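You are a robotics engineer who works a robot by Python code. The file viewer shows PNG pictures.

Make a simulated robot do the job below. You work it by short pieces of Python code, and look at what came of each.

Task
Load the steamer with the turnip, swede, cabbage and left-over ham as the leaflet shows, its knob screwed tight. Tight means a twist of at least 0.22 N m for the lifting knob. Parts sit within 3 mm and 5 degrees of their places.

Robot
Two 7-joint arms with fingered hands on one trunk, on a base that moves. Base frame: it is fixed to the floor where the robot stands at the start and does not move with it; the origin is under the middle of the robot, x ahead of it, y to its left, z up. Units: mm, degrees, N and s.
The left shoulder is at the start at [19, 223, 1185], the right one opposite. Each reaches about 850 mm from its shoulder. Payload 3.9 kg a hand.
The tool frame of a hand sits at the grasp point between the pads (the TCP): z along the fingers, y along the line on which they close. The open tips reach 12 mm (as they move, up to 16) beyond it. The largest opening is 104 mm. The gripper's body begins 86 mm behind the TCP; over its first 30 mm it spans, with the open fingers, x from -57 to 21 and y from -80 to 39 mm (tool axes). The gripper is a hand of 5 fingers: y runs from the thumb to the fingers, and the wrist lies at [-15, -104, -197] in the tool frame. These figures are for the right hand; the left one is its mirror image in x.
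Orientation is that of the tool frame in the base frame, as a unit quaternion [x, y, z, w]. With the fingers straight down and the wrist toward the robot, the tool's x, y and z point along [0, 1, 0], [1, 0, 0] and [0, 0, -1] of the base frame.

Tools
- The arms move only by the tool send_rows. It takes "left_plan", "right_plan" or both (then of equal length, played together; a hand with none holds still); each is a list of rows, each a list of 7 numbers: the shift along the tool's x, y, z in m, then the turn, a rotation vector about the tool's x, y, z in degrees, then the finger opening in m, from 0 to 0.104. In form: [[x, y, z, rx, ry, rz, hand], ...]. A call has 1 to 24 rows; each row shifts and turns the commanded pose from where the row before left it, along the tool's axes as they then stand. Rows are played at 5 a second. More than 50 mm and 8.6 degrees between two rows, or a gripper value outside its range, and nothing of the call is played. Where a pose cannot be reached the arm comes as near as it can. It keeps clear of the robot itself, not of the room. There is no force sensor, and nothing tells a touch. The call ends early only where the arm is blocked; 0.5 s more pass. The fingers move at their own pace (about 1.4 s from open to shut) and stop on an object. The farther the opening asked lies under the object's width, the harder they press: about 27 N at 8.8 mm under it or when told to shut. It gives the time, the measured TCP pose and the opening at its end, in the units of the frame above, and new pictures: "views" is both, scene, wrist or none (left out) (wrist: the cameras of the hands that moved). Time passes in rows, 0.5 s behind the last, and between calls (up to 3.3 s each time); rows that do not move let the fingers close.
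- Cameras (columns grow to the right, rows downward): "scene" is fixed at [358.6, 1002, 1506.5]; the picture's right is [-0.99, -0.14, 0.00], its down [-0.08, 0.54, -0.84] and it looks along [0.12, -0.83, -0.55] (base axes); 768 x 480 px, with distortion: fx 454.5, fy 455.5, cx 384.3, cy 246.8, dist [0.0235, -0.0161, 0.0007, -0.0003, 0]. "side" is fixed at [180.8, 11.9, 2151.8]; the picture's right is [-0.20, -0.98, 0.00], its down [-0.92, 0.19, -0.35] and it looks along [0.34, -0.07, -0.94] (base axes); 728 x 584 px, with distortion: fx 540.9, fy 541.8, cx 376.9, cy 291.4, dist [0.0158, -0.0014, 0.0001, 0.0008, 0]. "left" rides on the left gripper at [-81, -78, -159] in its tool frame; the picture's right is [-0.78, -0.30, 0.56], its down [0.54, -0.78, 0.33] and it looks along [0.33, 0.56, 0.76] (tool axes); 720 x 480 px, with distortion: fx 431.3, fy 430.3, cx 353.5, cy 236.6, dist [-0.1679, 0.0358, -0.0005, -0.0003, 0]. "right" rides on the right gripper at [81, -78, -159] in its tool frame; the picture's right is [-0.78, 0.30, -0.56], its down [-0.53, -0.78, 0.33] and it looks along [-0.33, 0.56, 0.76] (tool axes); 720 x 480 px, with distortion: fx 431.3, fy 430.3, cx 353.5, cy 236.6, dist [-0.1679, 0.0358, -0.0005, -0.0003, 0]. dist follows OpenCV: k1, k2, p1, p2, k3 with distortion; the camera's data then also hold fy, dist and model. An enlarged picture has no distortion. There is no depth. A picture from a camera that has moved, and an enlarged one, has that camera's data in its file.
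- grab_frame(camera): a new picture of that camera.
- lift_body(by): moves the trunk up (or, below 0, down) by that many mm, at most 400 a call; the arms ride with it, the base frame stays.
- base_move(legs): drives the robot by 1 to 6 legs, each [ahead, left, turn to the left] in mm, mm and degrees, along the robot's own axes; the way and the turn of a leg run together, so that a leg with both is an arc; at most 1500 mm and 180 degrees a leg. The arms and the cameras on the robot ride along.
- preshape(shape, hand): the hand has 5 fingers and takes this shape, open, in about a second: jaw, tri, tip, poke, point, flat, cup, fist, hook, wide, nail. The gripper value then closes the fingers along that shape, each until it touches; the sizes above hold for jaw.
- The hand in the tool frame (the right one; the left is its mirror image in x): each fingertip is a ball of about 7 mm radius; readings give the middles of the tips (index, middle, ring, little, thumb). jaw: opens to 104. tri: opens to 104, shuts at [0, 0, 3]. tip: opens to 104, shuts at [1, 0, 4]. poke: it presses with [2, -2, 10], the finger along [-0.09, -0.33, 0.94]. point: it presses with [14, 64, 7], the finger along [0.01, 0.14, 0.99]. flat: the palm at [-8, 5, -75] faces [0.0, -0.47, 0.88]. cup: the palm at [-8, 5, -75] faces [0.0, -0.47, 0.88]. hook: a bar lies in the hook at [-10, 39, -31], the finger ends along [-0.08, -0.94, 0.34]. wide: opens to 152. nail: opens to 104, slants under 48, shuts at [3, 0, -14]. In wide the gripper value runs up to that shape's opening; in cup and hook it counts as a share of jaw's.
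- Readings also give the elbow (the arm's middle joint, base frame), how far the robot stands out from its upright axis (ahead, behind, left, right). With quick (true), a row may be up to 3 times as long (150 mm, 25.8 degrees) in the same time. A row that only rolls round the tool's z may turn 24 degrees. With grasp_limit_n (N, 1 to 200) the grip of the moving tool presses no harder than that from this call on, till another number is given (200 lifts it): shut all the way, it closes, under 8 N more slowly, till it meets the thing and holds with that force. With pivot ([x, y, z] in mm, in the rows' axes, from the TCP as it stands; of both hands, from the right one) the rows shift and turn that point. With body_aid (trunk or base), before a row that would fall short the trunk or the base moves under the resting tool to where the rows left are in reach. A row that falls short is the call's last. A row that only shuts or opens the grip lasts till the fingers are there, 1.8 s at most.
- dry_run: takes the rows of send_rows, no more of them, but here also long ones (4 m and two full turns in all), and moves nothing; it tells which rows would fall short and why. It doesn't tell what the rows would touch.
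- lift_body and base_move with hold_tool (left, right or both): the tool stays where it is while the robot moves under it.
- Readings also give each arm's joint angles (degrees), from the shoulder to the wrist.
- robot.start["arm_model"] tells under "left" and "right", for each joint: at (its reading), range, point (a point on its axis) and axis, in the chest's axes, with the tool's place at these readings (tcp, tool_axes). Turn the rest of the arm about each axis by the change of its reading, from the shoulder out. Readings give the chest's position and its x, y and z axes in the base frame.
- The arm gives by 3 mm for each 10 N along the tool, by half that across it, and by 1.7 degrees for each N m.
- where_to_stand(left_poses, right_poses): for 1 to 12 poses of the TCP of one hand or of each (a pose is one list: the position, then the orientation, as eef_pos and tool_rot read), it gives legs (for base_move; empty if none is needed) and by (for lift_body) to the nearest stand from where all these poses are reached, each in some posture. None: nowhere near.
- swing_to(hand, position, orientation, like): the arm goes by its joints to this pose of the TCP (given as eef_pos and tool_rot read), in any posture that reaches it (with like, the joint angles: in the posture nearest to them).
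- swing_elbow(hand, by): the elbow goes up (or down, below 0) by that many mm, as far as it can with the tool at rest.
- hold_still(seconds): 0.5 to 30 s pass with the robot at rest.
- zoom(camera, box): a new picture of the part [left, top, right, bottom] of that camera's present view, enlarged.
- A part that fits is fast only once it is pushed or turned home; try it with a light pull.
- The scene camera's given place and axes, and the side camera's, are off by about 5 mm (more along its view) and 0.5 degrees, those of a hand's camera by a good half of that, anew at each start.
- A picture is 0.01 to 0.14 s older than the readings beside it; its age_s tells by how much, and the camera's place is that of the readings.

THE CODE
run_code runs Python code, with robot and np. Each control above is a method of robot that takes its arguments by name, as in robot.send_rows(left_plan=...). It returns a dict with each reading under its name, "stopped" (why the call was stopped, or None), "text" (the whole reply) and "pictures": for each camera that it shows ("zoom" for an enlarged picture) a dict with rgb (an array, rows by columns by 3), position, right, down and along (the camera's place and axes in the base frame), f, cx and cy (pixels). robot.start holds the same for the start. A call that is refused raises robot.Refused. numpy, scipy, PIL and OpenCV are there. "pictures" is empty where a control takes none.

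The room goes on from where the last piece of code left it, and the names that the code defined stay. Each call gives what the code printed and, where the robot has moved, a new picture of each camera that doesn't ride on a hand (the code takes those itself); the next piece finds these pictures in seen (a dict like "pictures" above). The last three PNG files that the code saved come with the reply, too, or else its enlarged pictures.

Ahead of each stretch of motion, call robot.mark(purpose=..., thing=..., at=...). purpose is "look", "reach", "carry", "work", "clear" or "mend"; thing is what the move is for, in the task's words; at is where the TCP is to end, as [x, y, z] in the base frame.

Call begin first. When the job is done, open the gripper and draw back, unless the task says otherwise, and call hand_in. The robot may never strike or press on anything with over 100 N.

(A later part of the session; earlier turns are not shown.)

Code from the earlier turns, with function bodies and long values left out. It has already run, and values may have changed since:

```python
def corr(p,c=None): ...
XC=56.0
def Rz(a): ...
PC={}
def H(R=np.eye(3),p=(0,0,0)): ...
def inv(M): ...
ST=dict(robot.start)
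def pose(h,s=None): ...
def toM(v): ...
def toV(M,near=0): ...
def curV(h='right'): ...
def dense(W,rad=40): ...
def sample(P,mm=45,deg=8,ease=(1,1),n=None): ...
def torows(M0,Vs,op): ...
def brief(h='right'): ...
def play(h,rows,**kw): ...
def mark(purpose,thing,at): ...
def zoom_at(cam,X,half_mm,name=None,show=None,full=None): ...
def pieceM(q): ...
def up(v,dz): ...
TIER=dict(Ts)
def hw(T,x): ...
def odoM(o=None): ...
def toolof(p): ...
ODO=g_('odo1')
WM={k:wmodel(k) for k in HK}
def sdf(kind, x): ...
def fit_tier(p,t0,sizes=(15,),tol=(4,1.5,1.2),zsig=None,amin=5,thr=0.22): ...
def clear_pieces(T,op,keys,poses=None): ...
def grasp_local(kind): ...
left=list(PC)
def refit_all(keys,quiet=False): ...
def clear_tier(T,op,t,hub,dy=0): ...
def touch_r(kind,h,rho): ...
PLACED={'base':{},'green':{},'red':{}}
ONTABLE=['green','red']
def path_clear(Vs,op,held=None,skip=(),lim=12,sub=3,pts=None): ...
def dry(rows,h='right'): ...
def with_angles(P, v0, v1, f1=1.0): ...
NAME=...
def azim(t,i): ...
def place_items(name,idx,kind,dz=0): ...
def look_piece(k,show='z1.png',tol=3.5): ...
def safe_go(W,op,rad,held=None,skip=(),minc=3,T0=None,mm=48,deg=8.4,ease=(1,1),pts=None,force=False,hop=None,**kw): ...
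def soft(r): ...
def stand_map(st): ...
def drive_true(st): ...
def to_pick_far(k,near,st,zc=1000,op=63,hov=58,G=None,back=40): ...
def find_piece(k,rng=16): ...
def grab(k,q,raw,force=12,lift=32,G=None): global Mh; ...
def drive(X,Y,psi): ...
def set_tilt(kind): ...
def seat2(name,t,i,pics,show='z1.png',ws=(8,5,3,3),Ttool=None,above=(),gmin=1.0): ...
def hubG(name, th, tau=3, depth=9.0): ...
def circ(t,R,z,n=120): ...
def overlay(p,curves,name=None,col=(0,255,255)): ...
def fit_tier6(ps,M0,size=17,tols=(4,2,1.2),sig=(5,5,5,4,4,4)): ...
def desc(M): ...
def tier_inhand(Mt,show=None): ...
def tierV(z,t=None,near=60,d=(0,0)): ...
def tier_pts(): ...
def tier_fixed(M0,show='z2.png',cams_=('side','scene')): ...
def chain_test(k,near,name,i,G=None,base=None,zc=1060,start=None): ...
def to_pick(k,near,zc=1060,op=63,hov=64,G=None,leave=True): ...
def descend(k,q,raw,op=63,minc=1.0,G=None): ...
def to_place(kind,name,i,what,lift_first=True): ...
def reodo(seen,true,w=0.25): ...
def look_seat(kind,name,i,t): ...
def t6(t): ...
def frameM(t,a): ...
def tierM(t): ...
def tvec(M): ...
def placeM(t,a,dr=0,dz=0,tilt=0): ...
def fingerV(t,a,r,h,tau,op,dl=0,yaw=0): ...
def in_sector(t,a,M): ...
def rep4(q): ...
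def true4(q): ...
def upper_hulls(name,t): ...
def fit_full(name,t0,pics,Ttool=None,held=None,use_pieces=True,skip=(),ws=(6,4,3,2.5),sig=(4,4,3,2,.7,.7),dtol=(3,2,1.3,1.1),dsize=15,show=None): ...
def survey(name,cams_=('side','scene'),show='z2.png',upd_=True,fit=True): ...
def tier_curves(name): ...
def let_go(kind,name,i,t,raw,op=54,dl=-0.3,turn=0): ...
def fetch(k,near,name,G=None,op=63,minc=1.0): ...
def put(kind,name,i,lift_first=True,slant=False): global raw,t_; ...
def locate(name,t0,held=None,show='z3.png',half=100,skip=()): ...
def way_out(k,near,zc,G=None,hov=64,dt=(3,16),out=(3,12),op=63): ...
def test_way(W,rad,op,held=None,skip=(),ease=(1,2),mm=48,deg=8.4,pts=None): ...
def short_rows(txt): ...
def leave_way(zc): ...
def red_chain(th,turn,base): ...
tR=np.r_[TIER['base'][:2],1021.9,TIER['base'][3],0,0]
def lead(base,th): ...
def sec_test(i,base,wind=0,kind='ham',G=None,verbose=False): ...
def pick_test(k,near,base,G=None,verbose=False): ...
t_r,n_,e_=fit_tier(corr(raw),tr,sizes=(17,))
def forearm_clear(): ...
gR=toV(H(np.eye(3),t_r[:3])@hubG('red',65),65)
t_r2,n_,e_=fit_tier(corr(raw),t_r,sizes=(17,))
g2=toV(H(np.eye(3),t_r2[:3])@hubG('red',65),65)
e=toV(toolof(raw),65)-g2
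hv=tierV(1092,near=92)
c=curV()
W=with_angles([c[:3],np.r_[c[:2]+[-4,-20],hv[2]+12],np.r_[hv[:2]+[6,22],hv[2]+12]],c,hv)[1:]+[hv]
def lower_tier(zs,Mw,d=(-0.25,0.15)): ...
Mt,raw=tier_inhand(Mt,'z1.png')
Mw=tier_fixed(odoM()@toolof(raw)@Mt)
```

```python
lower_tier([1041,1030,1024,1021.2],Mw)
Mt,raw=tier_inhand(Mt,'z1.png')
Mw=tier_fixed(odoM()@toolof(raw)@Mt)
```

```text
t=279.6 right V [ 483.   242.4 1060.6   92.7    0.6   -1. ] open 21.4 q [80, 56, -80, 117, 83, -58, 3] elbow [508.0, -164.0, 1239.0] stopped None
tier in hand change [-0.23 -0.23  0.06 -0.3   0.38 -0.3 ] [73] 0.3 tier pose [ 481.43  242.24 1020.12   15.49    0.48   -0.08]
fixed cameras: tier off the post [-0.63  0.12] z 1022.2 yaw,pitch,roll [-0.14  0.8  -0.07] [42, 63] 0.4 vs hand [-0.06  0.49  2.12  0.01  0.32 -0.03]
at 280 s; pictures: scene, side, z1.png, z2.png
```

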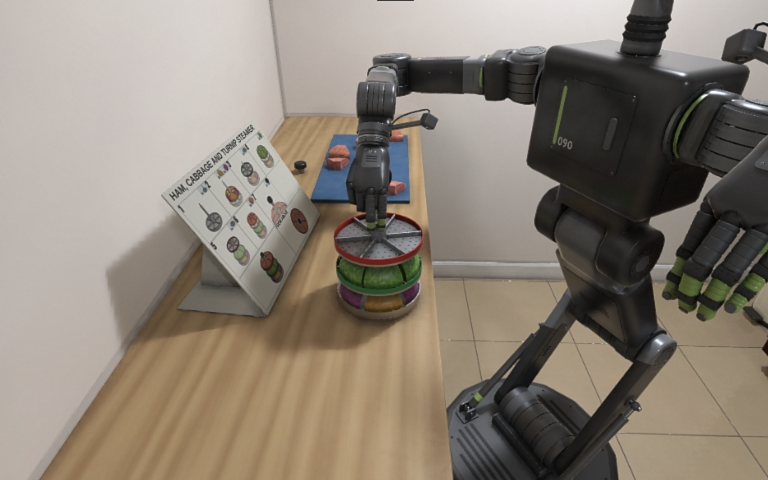

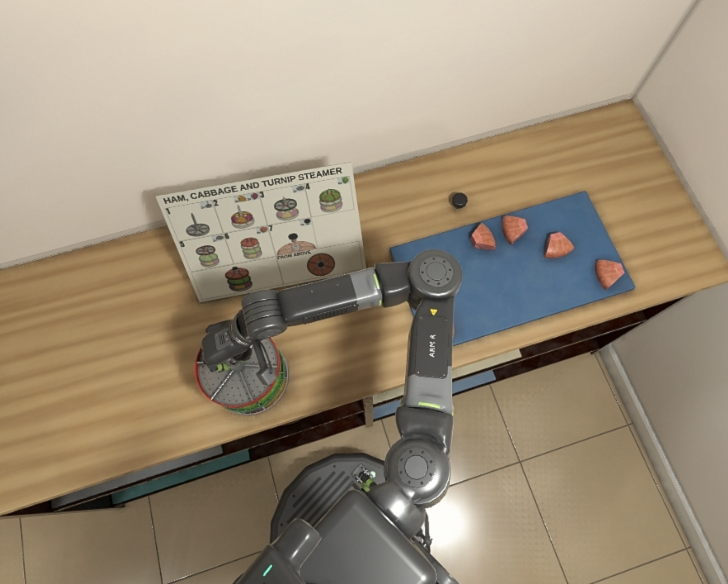

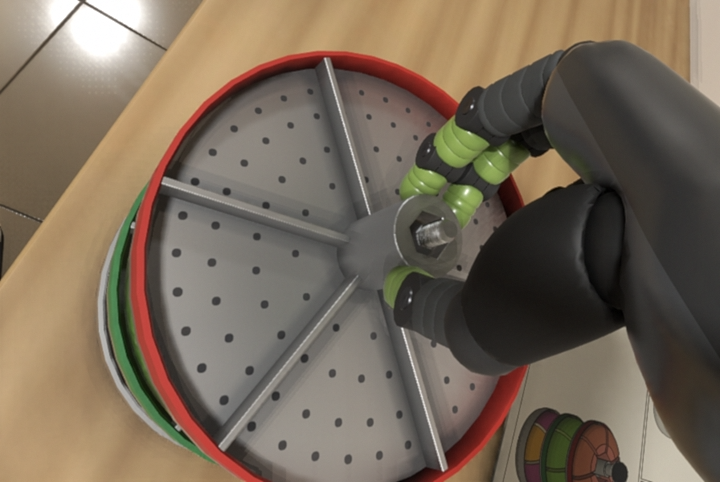

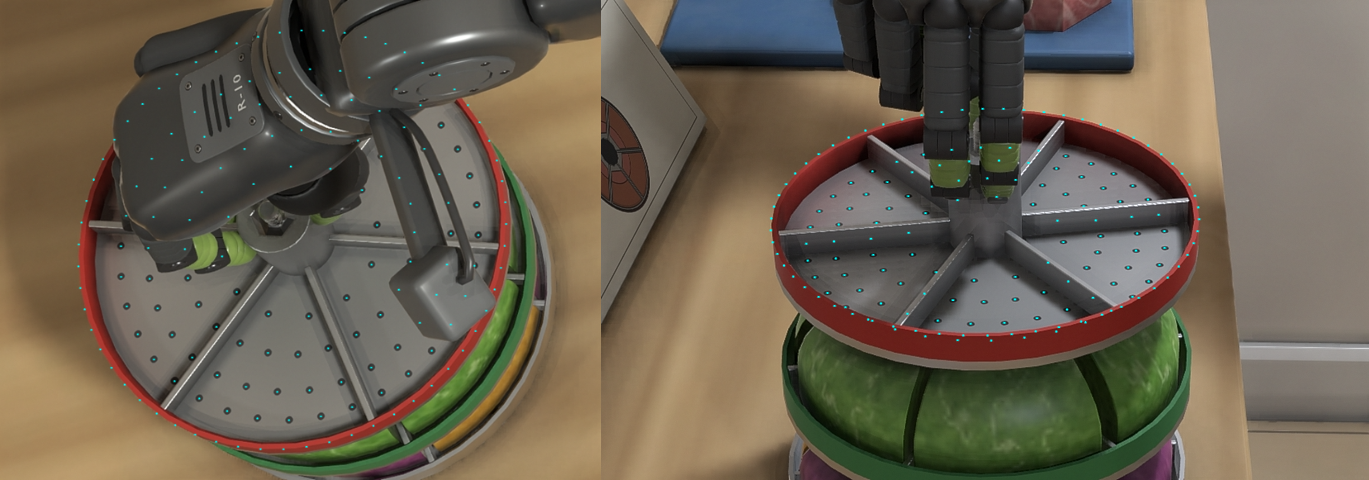

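```python
for kind in ('root','cab','ham'):
    out=[]
    for z in (8,10,12,14,17,21.5):
        r=touch_r(kind,z,5.5); x=np.array([r-XC,9.3,z]); g=np.array([(sdf(kind,[x+e])[0]-sdf(kind,[x-e])[0])/.4 for e in np.eye(3)*.2]); out.append((z,round(r,1),round(np.degrees(np.arcsin(g[2]/np.linalg.norm(g))),1)))
    P=WM[kind]+[XC,0,0]; print(kind,out,'inner x',P[:,0].min().round(1),'top',P[:,2].max().round(1),'inner top',P[P[:,0]<P[:,0].min()+1,2].max().round(1))
for k in left: print(k,clear_pieces(pieceM(PC[k]['q'])@grasp_local('ham'),62.3,left))
print(NAME)
t=tR.copy(); G=grasp_local('ham'); a=azim(t,4)
print(clear_tier(placeM(t,a,-1,9.5,11)@G,48.5,t,44,-1.2), 'root on base', clear_tier(placeM(TIER['base'],a,-1,9.5,12)@G,48.5,TIER['base'],54,-1.2))
for op in (54,55,58): print(op,clear_tier(toM(fingerV(t,a,86,21.5,26,op)),op,t,44), clear_tier(toM(fingerV(t,a,91,21.5,21,op)),op,t,44))
print(hw(inv(frameM(t,a))@toM(fingerV(t,a,86,21.5,26,55)),[0,-35,3]))
```

```text
root [(8, 87.8, np.float64(-0.0)), (10, 87.8, np.float64(0.0)), (12, 87.8, np.float64(0.0)), (14, 87.8, np.float64(-0.0)), (17, 87.6, np.float64(12.9)), (21.5, 86.3, np.float64(16.4))] inner x 29.1 top 39.8 inner top 39.8
cab [(8, 87.8, np.float64(-0.0)), (10, 87.8, np.float64(0.0)), (12, 87.8, np.float64(0.0)), (14, 87.8, np.float64(-0.0)), (17, 87.6, np.float64(11.1)), (21.5, 86.8, np.float64(11.1))] inner x 29.1 top 51.7 inner top 51.7
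ham [(8, 87.8, np.float64(-0.0)), (10, 87.8, np.float64(0.0)), (12, 87.8, np.float64(0.0)), (14, 87.8, np.float64(-0.0)), (17, 87.6, np.float64(12.9)), (21.5, 85.7, np.float64(24.5))] inner x 29.1 top 31.5 inner top 31.5
A1 {'A1': (2.8, 'index'), 'floor': 3.2}
A6 {'A6': (2.8, 'index'), 'floor': 3.2}
B1 {'B1': (2.8, 'index'), 'floor': 3.2}
B5 {'B5': (2.8, 'index'), 'floor': 3.2}
C3 {'C3': (2.8, 'index'), 'C4': (5.7, 'middle'), 'floor': 3.2}
C4 {'C3': (9.0, 'middle'), 'C4': (2.8, 'index'), 'floor': 3.2}
{'A1': 'ham wedge', 'A2': 'swede wedge', 'A3': 'cabbage wedge', 'A4': 'turnip wedge', 'A5': 'cabbage wedge', 'A6': 'ham wedge', 'B1': 'ham wedge', 'B2': 'turnip wedge', 'B3': 'cabbage wedge', 'B4': 'swede wedge', 'B5': 'ham wedge', 'B6': 'cabbage wedge', 'C1': 'cabbage wedge', 'C2': 'turnip wedge', 'C3': 'ham wedge', 'C4': 'ham wedge', 'C5': 'cabbage wedge', 'C6': 'swede wedge'}
{'hub': (1.3, 'nail'), 'post': (8.7, 'nail'), 'rim': (1.0, 'middle')} root on base {'hub': (1.0, 'thumb'), 'post': (5.8, 'wrist'), 'rim': (1.0, 'middle')}
54 {'hub': (6.1, 'thumb'), 'post': (11.7, 'nail'), 'rim': (3.1, 'middle')} {'hub': (3.6, 'nail'), 'post': (12.5, 'nail'), 'rim': (3.9, 'middle')}
55 {'hub': (5.8, 'thumb'), 'post': (10.8, 'nail'), 'rim': (3.1, 'middle')} {'hub': (2.9, 'nail'), 'post': (11.9, 'nail'), 'rim': (3.8, 'middle')}
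58 {'hub': (5.4, 'thumb'), 'post': (8.1, 'nail'), 'rim': (3.0, 'middle')} {'hub': (2.0, 'nail'), 'post': (10.5, 'nail'), 'rim': (3.8, 'middle')}
[23.92 -0.   53.45]
at 280 s; pictures: none, as the robot has not moved
```

```python
TIER['red']=tvec(Mw); ONTABLE.remove('red'); PLACED.setdefault('red',{})
c=curV(); mark('clear','red tier',up(c,45))
play('right',[[0,0,0,0,0,0,.046]])
k='A1'; refit_all(left,quiet=True); g=toV(pieceM(rep4(PC[k]['q']))@grasp_local('ham'),-89); mark('reach',NAME[k],g)
c=curV(); w0=up(c,50); P=[w0[:3],np.r_[c[0]+15,c[1]-130,c[2]+55],np.r_[g[:2]+[0,60],g[2]+130],np.r_[g[:2],g[2]+85]]
W=[w0]+with_angles(P,w0,g,.97)[1:]+[up(g,56)]
T0=pose('right'); Vs=sample(dense([curV()]+W,[20,50,50,20]),48,8.4,(1,2)); print(len(Vs))
ops=np.interp(np.arange(len(Vs)),[0,3,8],[46,46,63])
if len(Vs)>24:
    Vs=sample(dense([curV()]+W,[20,50,50,20]),58,10.5,(1,2)); ops=np.interp(np.arange(len(Vs)),[0,3,8],[46,46,63])
rows=torows(T0,Vs,ops); print(len(rows),path_clear(Vs[:4],45.5),path_clear(Vs[3:],63),dry(rows)[0], max(np.linalg.norm(r[3:6]) for r in rows))
```

```text
25
20 {} {} False 10.40960142121431
at 281 s; pictures: scene, side, 1351_zoom.png, 1353_zoom.png, 1355_zoom.png
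```

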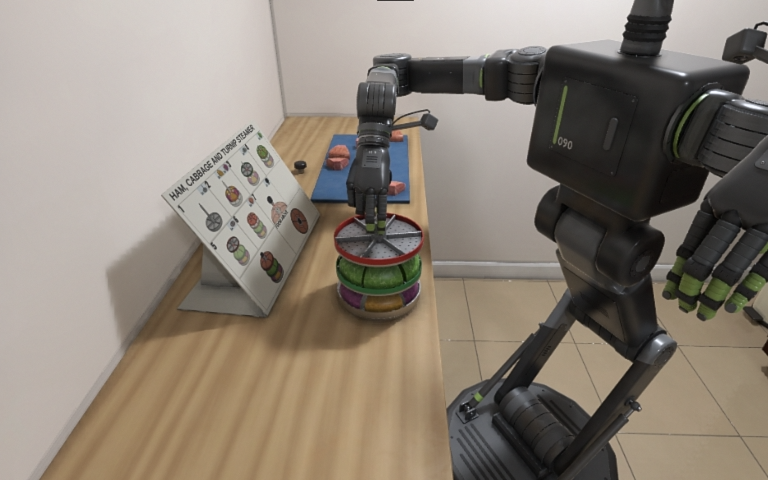

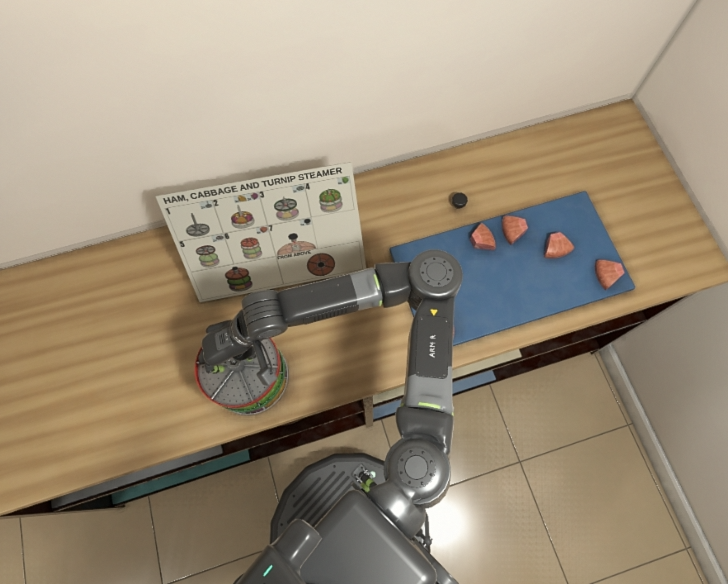

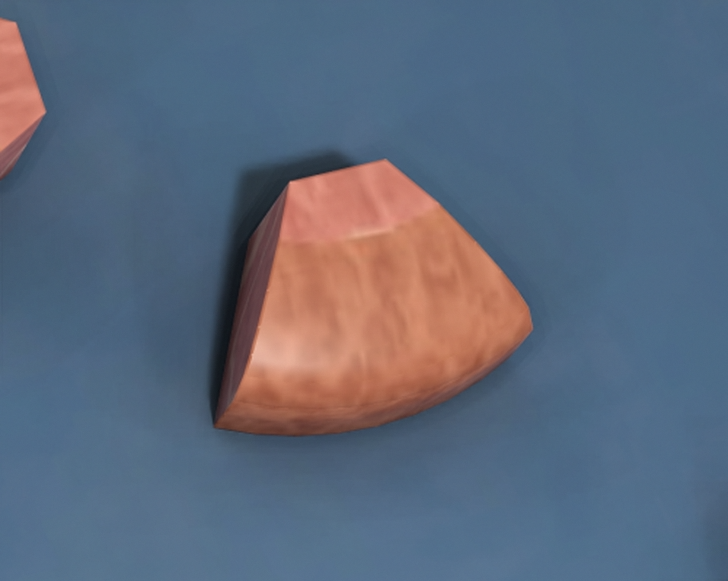

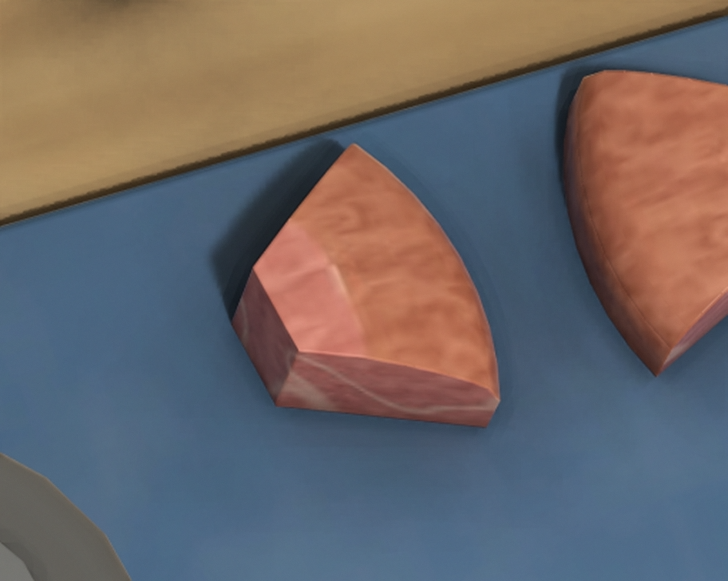

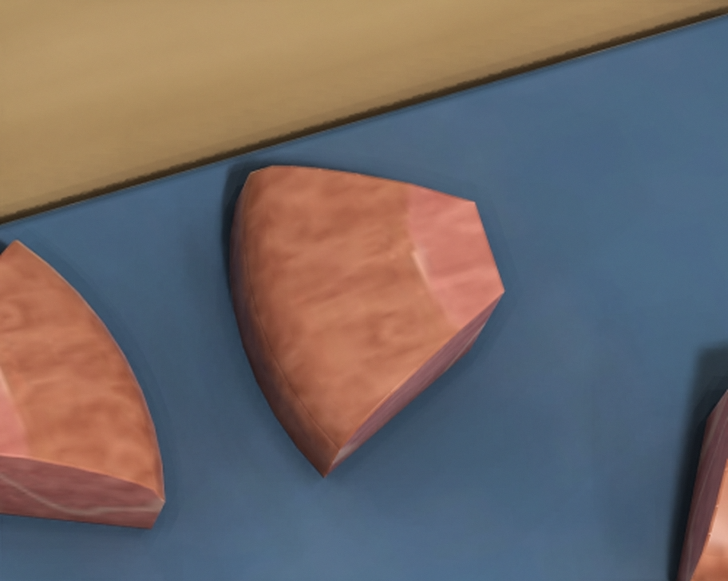

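```python
print(dry(rows)[1][:400]); print(np.round(Vs,0))
print(pick_test('A1',-89,tuple(ST['robot x, y, heading']),verbose=True))
```

```text
right hand would fall short: row 9, 10, 11, 12, 13, 14 (row 9: joint 4 at its end (1 is at the shoulder); short by 21.0 mm and 8.0 degrees; another posture of the arm reaches the last pose; with body_aid the robot looks for a place from which the rows are in reach)
right fingertips at the last pose, as now bent (base frame): [[523.0, -251.0, 964.0], [505.0, -251.0, 964.0], [489.0, -221.0, 1027.0],
[[ 483.  242. 1088.   93.    1.   -1.]
 [ 485.  219. 1110.   84.    1.   -1.]
 [ 489.  192. 1111.   73.    1.   -1.]
 [ 492.  165. 1112.   63.    1.   -1.]
 [ 495.  138. 1112.   53.    2.   -1.]
 [ 497.  112. 1110.   42.    2.   -1.]
 [ 499.   85. 1106.   32.    2.   -1.]
 [ 501.   59. 1100.   21.    2.   -1.]
 [ 503.   33. 1093.   11.    3.   -1.]
 [ 504.    7. 1087.    1.    3.   -1.]
 [ 506.  -19. 1080.  -10.    3.   -0.]
 [ 507.  -45. 1073.  -20.    3.   -0.]
 [ 509.  -72. 1066.  -31.    4.   -0.]
 [ 511.  -98. 1060.  -41.    4.   -0.]
 [ 512. -124. 1053.  -51.    4.   -0.]
 [ 514. -150. 1043.  -62.    4.   -0.]
 [ 514. -177. 1030.  -72.    5.   -0.]
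 [ 515. -204. 1011.  -83.    5.   -0.]
 [ 515. -221.  988.  -89.    5.   -0.]
 [ 515. -222.  969.  -90.    5.   -0.]]
every row is in reach

[]
at 281 s; pictures: scene, side
```

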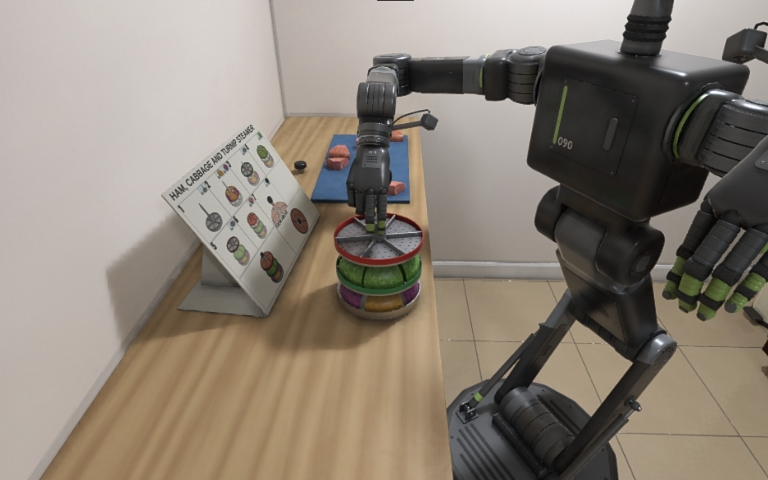

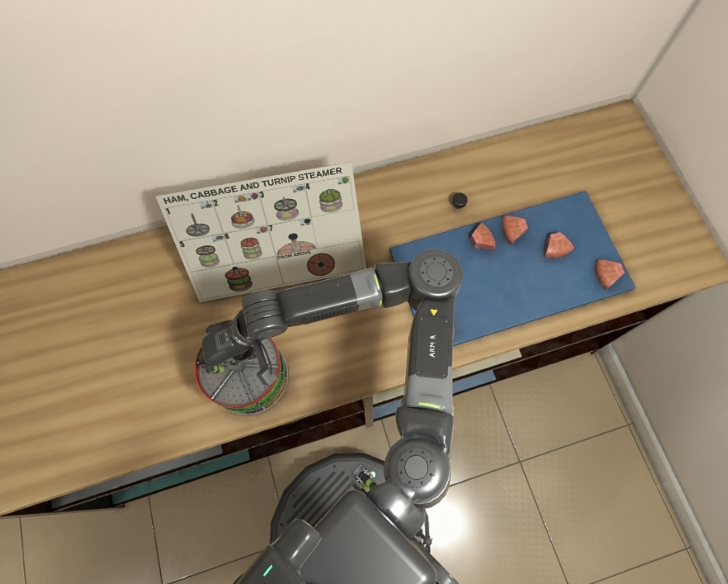

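```python
def far_go(W,rad,ops_fn,held=None,minc=1.5,split=None):
    T0=pose('right'); Pd=dense([curV()]+list(W),rad); kw={}
    Vs=sample(Pd,48,8.4,(1,2))
    for f in (1.1,1.2,1.3,1.4):
        if len(Vs)>24: Vs=sample(Pd,48*f,8.4*f,(1,2)); kw['quick']=True
    ops=ops_fn(len(Vs)); rows=torows(T0,Vs,ops); ok,txt=dry(rows); cl=[path_clear(Vs[:4],ops[0],held),path_clear(Vs[3:],max(ops),held)]
    print(len(rows),kw,cl,ok,'' if ok else txt[:200]); return rows,kw,ok and all(c[0]>=minc for d in cl for c in d.values())
P=[w0[:3],np.r_[585,90,c[2]+50],np.r_[580,-110,1050],np.r_[g[:2],g[2]+85]]
W=[w0]+with_angles(P,w0,g,.97)[1:]+[up(g,56)]
rows,kw,ok=far_go(W,[20,80,80,20],lambda n:np.interp(np.arange(n),[0,3,8],[46,46,63]))
if ok:
    play('right',rows,**kw); brief(); survey('red',show='z3.png'); q,raw=look_piece(k,tol=4.5)
```

```text
23 {'quick': True} [{}, {}] True 
t=287.0 right V [ 514.2 -222.2  970.2  -89.4    5.     0.3] open 61.0 q [76, 105, -98, 126, 63, -98, 149] elbow [329.0, -364.0, 1283.0] stopped None
red off the post [-0.7  0.1] z 1021.9 yaw -0.15 tilt [-0.03 -0.01] {'d': 151, 'c': 1005, 'p': 0, 'rib': 689} 0.31
A1 seen [ 517.46 -220.52  896.05  -89.5 ] diff [2.88 1.7  0.53 0.11] 0.29 156
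at 287 s; pictures: scene, side, z3.png, z1.png
```

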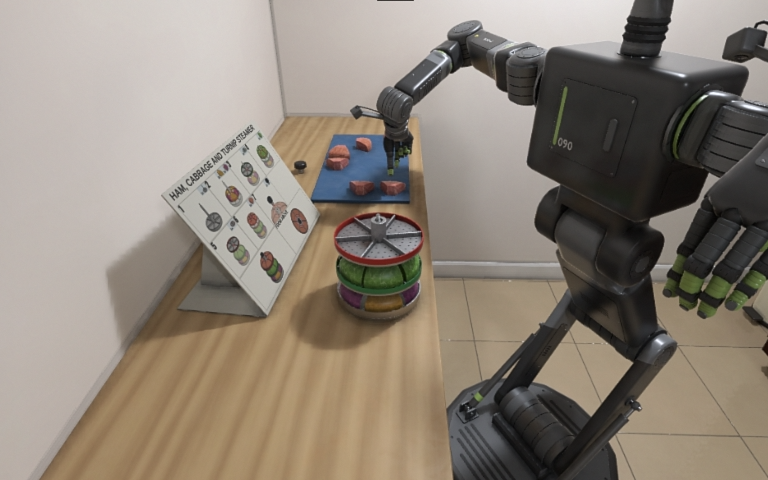

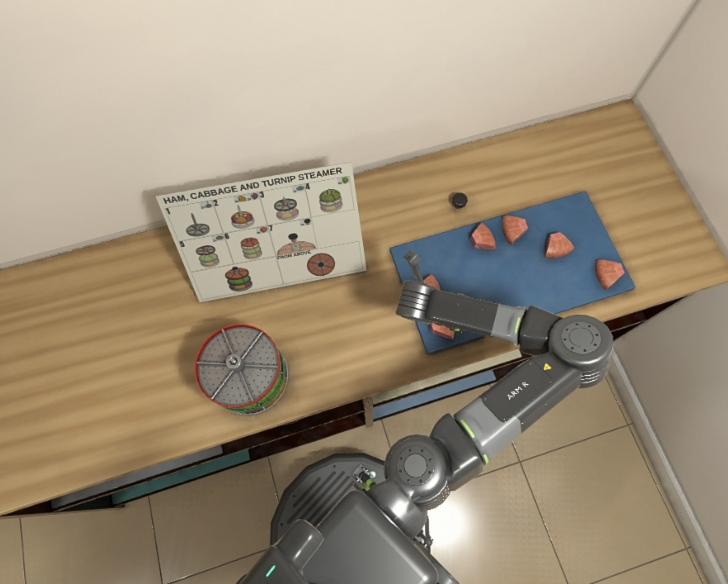

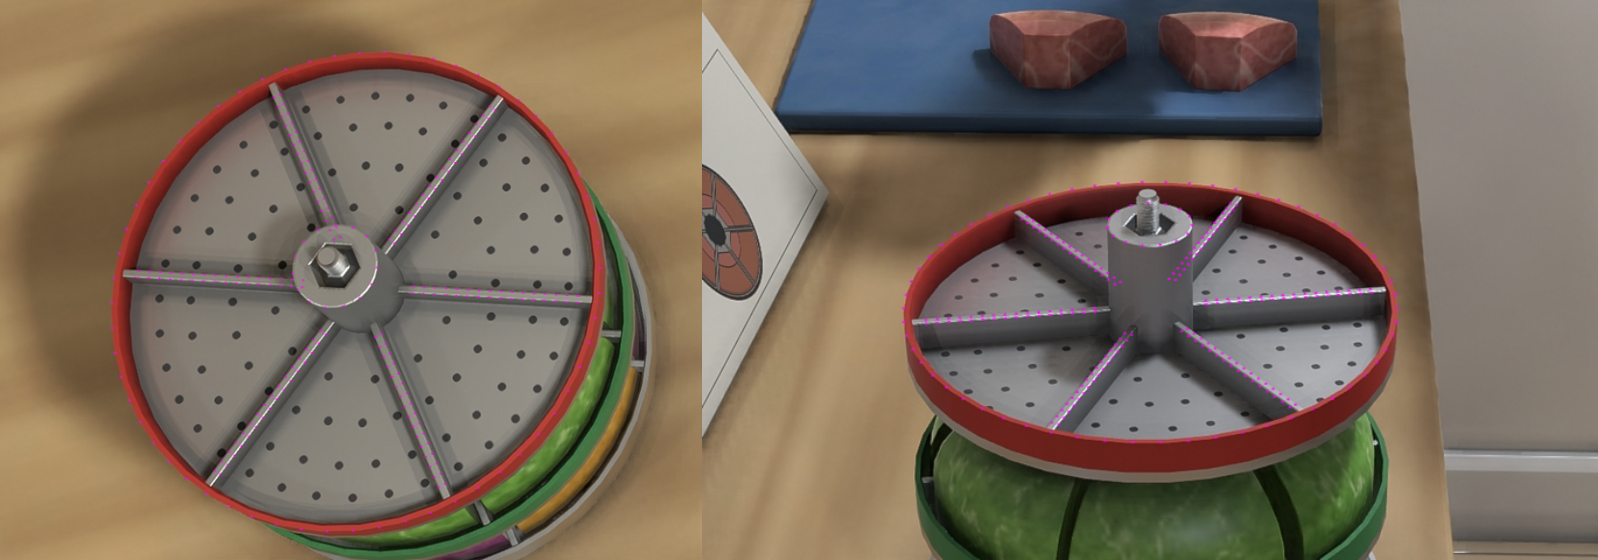

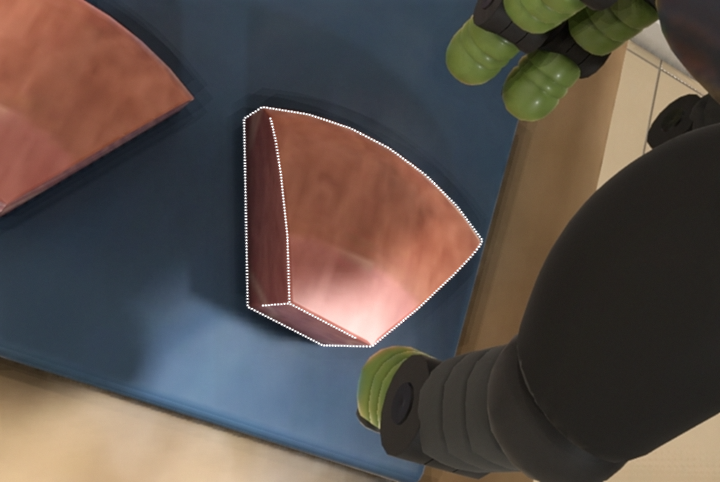

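```python
WHAT='ham wedge'
q2,raw2=descend(k,q,raw,op=63); grab(k,q2,raw2)
```

```text
4 rows {} clear {'A1': (1.7, 'index', 2.3)}
t=288.3 right V [ 513.4 -221.3  912.8  -89.4    5.    -0.2] open 61.0 q [70, 100, -104, 121, 59, -89, 154] elbow [355.0, -349.0, 1273.0] stopped None
A1 seen [ 516.76 -220.52  895.07  -89.95] diff [-0.71 -0.   -0.98 -0.45] 0.39 110
hand off [-0.9 -0.   1.2  0.3  0.1 -0.3]
shut on 48.5
t=291.0 right V [ 514.8 -220.2  944.6  -90.     4.6   -0.1] open 48.2 q [72, 102, -99, 124, 62, -94, 152] elbow [344.0, -356.0, 1280.0] stopped None
in hand shift [-0.  -0.3  0.1  0.5  1.1  1.3] 0.23 154 tips r,y,z [[87.7, 7.5, 11.6], [87.6, -9.2, 11.4], [24.0, 0.4, 17.1]] dist [5.3 5.3 5. ]
at 291 s; pictures: scene, side, z1.png, z2.png
```

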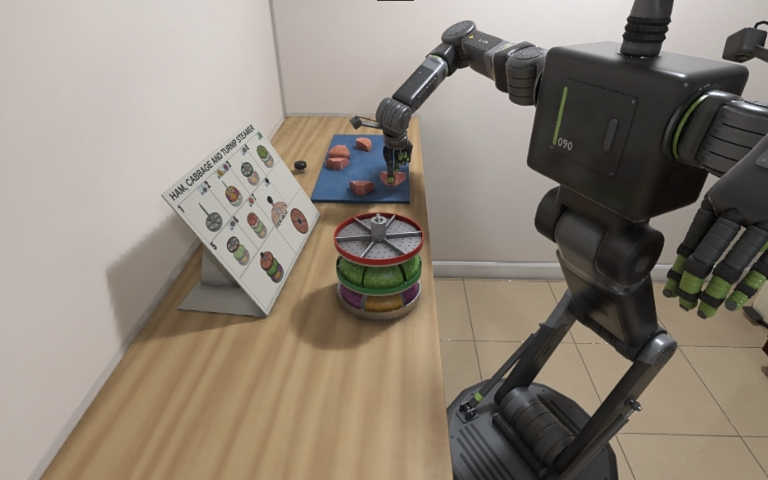

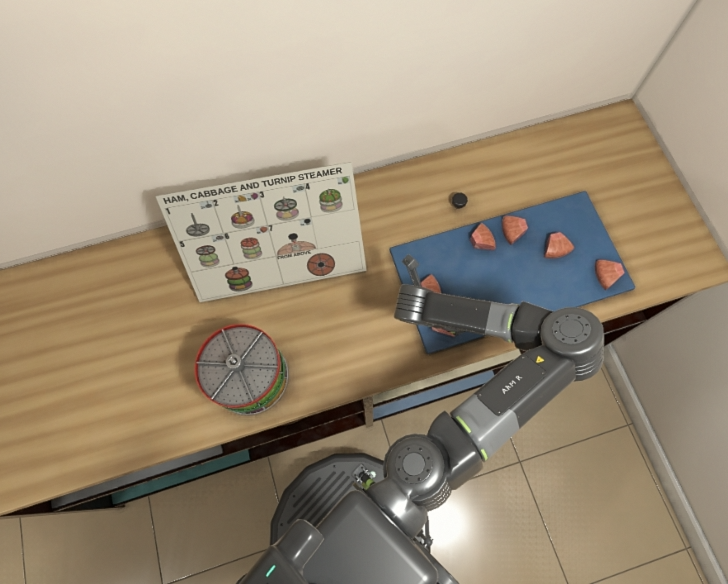

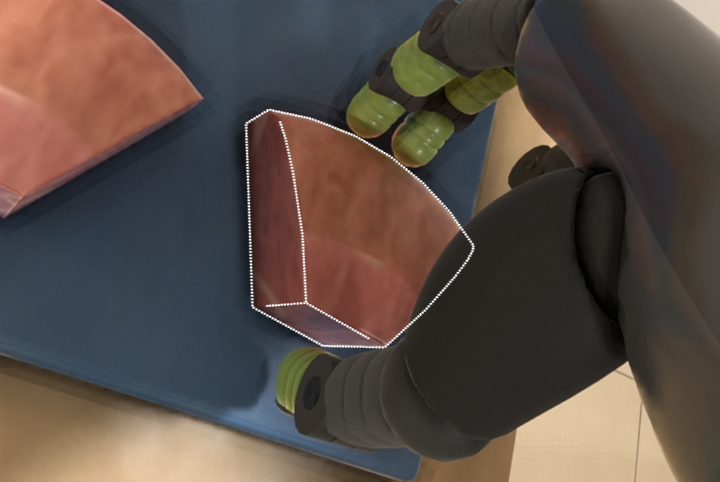

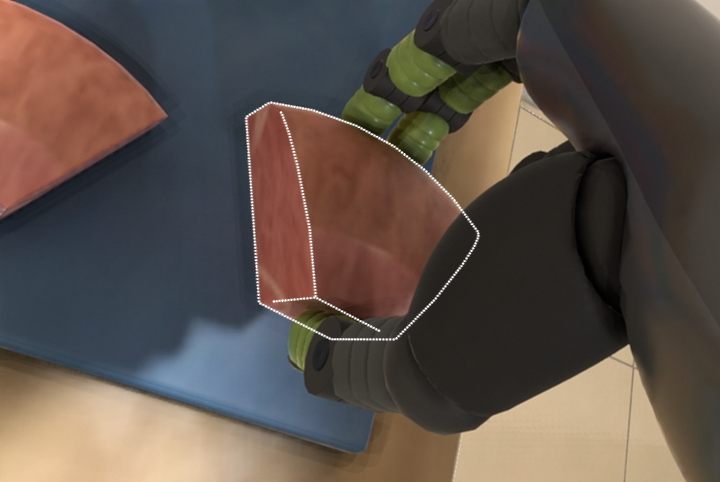

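```python
put('ham','red',4)
```

```text
tilt 12.1
12 rows {} clear {}
t=296.0 right V [ 500.1  177.5 1085.1  -75.7   15.9   -0.6] open 48.2 q [123, 34, -126, 109, 110, -88, 173] elbow [492.0, -65.0, 1413.0] stopped None
in hand shift [ 0.1  0.5 -0.3  1.4  0.1  0. ] 0.28 152 tips r,y,z [[87.6, 7.8, 11.5], [87.5, -9.4, 11.9], [23.9, 0.3, 17.3]] dist [5.2 5.2 5.1]
tier [ 482.8   243.4  1022.43   15.43    0.08   -0.17] diff [ 0.8  0.3  0.5 -0.   0.1 -0.2] {'d': 54, 'c': 323, 'p': 0, 'rib': 251} 0.5
wedge in sector [ 6.8  0.8 39.6  0.1 12.2  1.5]
tilt 12.2
{'hub': (2.9, 'nail'), 'post': (10.6, 'nail'), 'rim': (1.7, 'index')}
t=297.0 right V [ 497.1  185.  1054.6  -76.2   15.9   -2.3] open 48.2 q [120, 32, -128, 107, 109, -85, 173] elbow [496.0, -47.0, 1402.0] stopped None
in hand shift [ 0.1  0.2 -0.2  0.4 -0.1  0. ] 0.23 157 tips r,y,z [[87.5, 7.7, 11.5], [87.4, -9.5, 12.1], [23.8, 0.2, 17.6]] dist [5.1 5.1 5.2]
tier [ 481.76  243.37 1022.76   15.58    0.06   -0.15] diff [-1.  -0.   0.3  0.2 -0.   0. ] {'d': 40, 'c': 291, 'p': 0, 'rib': 225} 0.5
wedge in sector [-0.7 -0.5  9.7 -0.3 12.   0.1]
t=299.0 right V [ 495.1  190.3 1062.7  -74.4   25.9    0.2] open 53.7 q [125, 38, -131, 113, 108, -75, 171] elbow [490.0, -87.0, 1414.0] stopped None
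tier [ 482.92  243.13 1021.95   15.12    1.64    0.28] diff [ 1.2 -0.2 -0.8 -0.5  1.6  0.4] {'d': 54, 'c': 314, 'p': 0, 'rib': 239} 0.49
seated off [ 0.6 -0.2  2.3] 0.25 98 tips [[85.2, 7.9, 21.7], [85.0, -9.7, 22.0], [23.3, -1.0, 53.3]]
at 299 s; pictures: scene, side, z2.png, z3.png, z1.png
```

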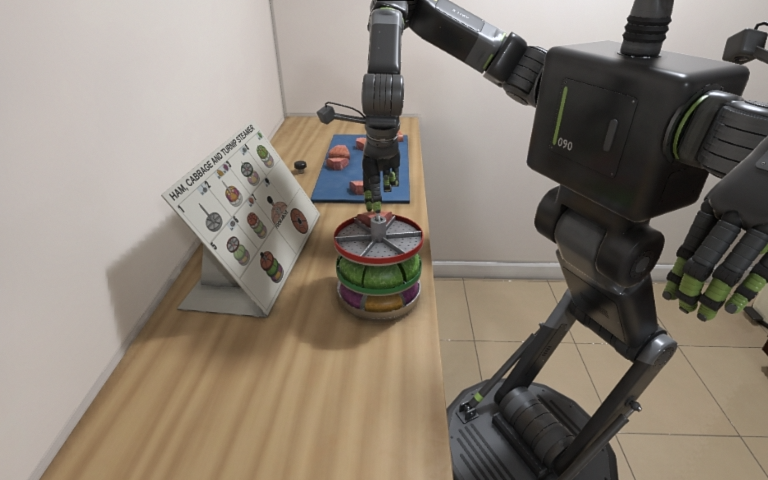

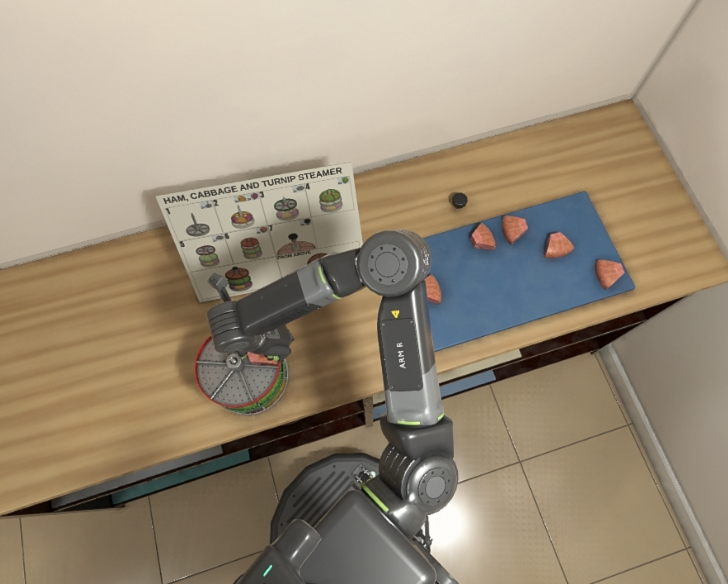

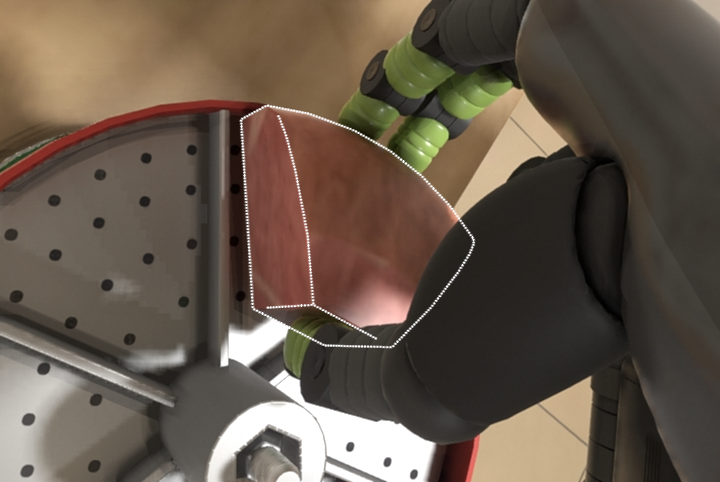

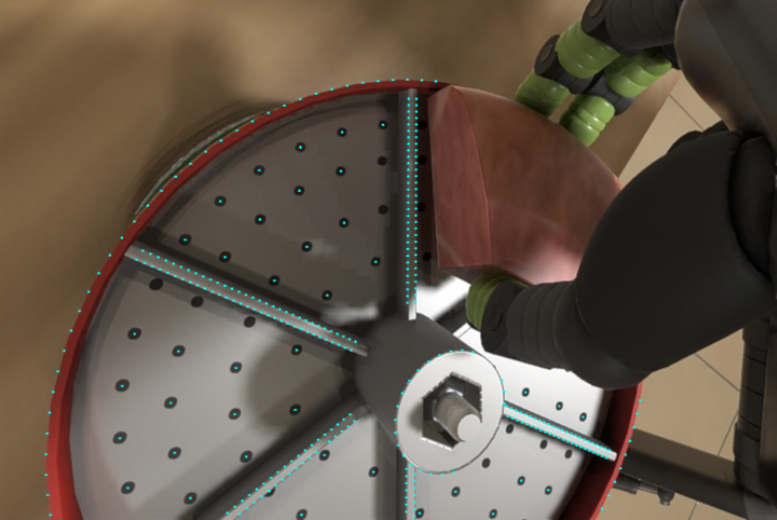

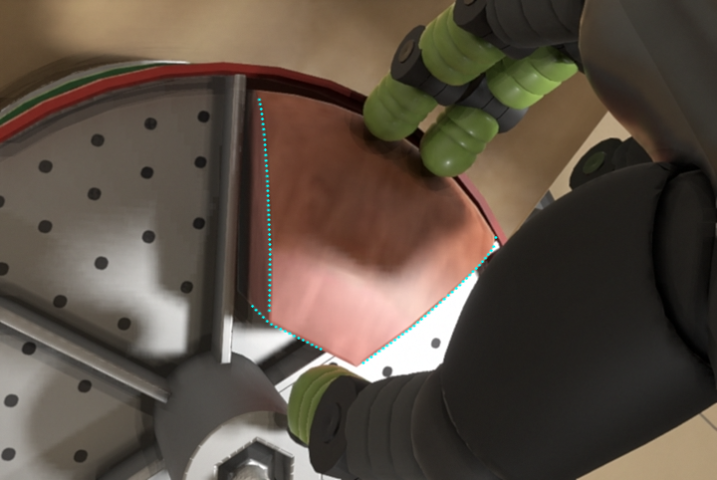

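```python
fetch('B1',-86,'red')
```

```text
12 rows {} clear {}
t=302.4 right V [ 608.9 -210.5  976.1  -86.2    5.3    0.3] open 62.8 q [113, 95, -127, 107, 62, -100, 136] elbow [376.0, -334.0, 1255.0] stopped None
red off the post [-0.5  0.3] z 1022.3 yaw -0.47 tilt [1.43 0.4 ] {'d': 130, 'c': 940, 'p': 0, 'rib': 640} 0.29
red 4 off [ 0.8 -0.2  2.1] middle 0.8 worst corner 2.2 against the base 1.9 0.22 120
B1 seen [ 606.75 -210.39  895.44  -86.65] diff [ 0.04  0.99 -0.08  0.01] 0.24 131
4 rows {} clear {'B1': (2.1, 'index', 3.0)}
t=303.6 right V [ 606.1 -209.7  913.   -86.3    4.7   -0.2] open 62.8 q [104, 89, -133, 103, 62, -87, 143] elbow [401.0, -316.0, 1260.0] stopped None
B1 seen [ 607.83 -212.44  895.2   -86.59] diff [ 1.07 -2.05 -0.23  0.05] 0.43 108
hand off [-0.   0.1  0.1  0.1 -0.3 -0.1]
shut on 47.5
t=306.4 right V [ 605.7 -210.9  945.7  -86.2    4.8   -0.1] open 47.4 q [107, 92, -128, 106, 62, -94, 140] elbow [390.0, -328.0, 1260.0] stopped None
in hand shift [-0.3  0.4 -0.4  0.5  0.2  0.1] 0.19 144 tips r,y,z [[88.0, 9.9, 11.8], [87.8, -7.9, 12.1], [23.7, -0.4, 18.3]] dist [5.8 5.4 5.4]
at 306 s; pictures: scene, side, z3.png, z1.png, z2.png
```

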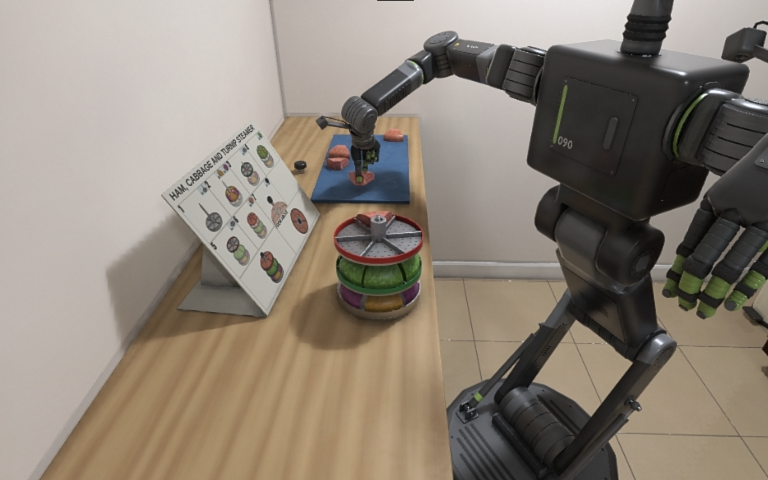

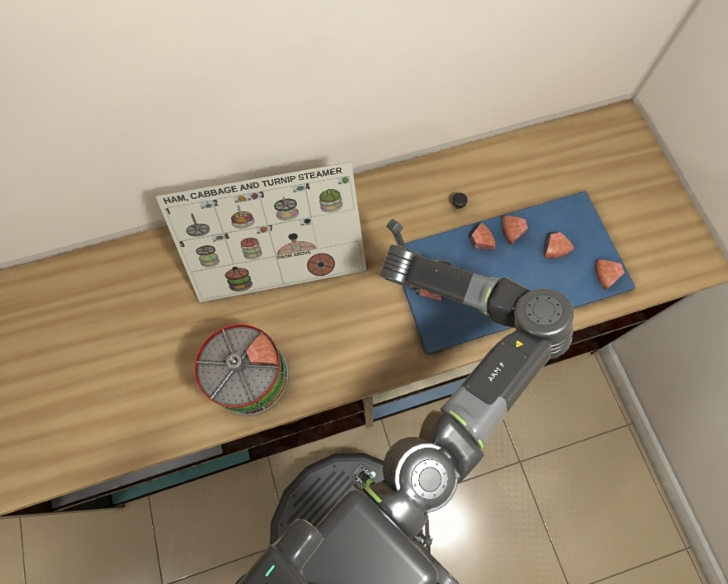

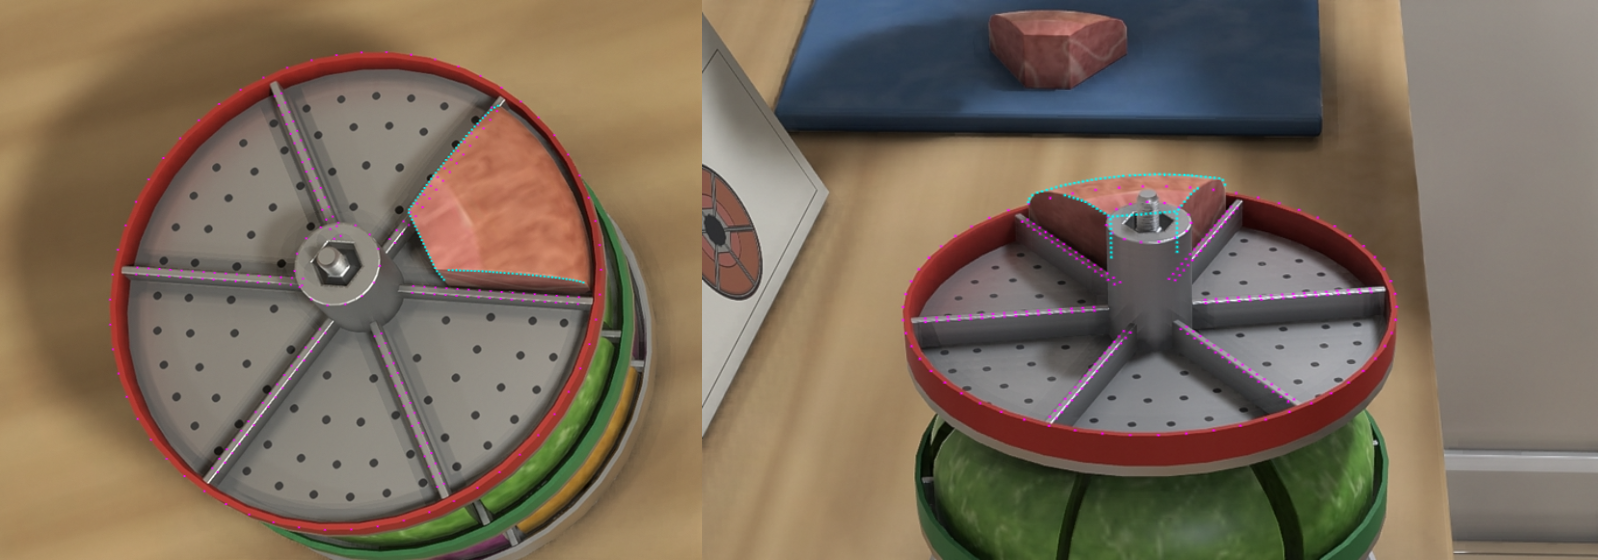

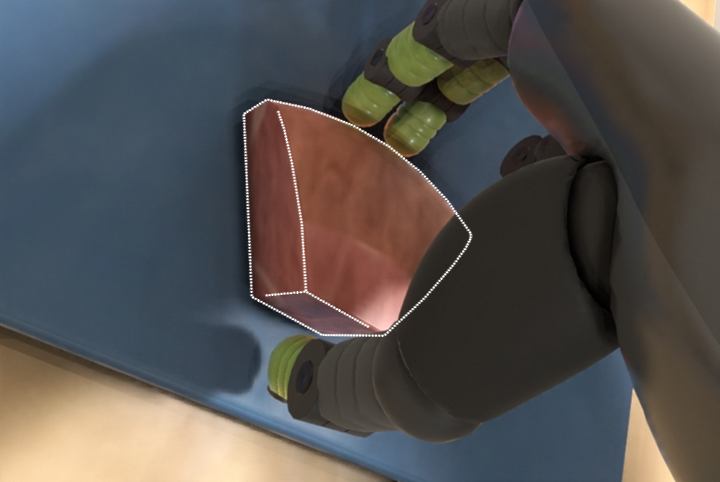

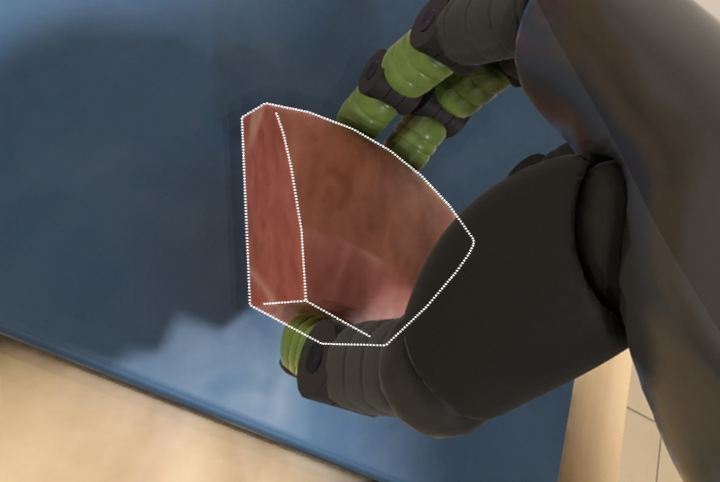

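```python
put('ham','red',5)
```

```text
tilt 11.5
13 rows {} clear {'red4': (10.2, 'held', 12.0)}
t=310.0 right V [ 551.1  224.6 1076.4  -14.9   16.8    0.6] open 47.3 q [106, 41, -106, 104, 81, -89, 113] elbow [515.0, -84.0, 1334.0] stopped None
in hand shift [ 0.1 -0.1 -0.5 -0.2  0.5  0.2] 0.33 146 tips r,y,z [[87.8, 9.8, 12.6], [87.6, -8.0, 12.8], [23.4, -0.2, 18.5]] dist [5.6 5.2 5.6]
tier [ 483.21  243.41 1022.89   15.12    1.62    0.38] diff [ 1.1 -0.1  0.6 -0.   0.2 -0. ] {'d': 45, 'c': 281, 'p': 54, 'rib': 212} 0.69
wedge in sector [10.5  0.7 30.2 -0.4 12.1 -0.5]
tilt 12.0
{'hub': (3.8, 'nail'), 'post': (11.5, 'nail'), 'rim': (0.8, 'middle')}
t=311.1 right V [ 538.3  227.4 1054.6  -14.8   17.     1.1] open 47.3 q [104, 41, -107, 106, 79, -88, 116] elbow [520.0, -77.0, 1325.0] stopped None
in hand shift [ 0.1  0.3 -0.   0.5 -0.2  0.1] 0.23 137 tips r,y,z [[87.7, 9.6, 12.5], [87.5, -8.2, 12.8], [23.4, -0.3, 18.6]] dist [5.5 5.1 5.7]
tier [ 482.87  244.45 1022.69   15.18    1.58    0.38] diff [-0.3  1.  -0.2  0.1 -0.  -0. ] {'d': 41, 'c': 263, 'p': 37, 'rib': 202} 0.74
wedge in sector [-2.   0.3 10.  -0.2 12.   0.4]
t=313.2 right V [ 537.   227.6 1062.7  -13.8   26.5    1.6] open 54.3 q [102, 44, -103, 102, 87, -85, 108] elbow [517.0, -92.0, 1320.0] stopped None
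tier [ 481.73  244.78 1022.25   15.53    1.39    1.78] diff [-1.1  0.3 -0.4  0.4 -0.2  1.4] {'d': 48, 'c': 274, 'p': 25, 'rib': 202} 0.68
seated off [-0.5 -0.5 -0.4] 0.15 96 tips [[86.0, 7.2, 21.5], [86.4, -8.0, 20.5], [24.5, -1.9, 52.5]]
at 313 s; pictures: scene, side, z2.png, z3.png, z1.png
```

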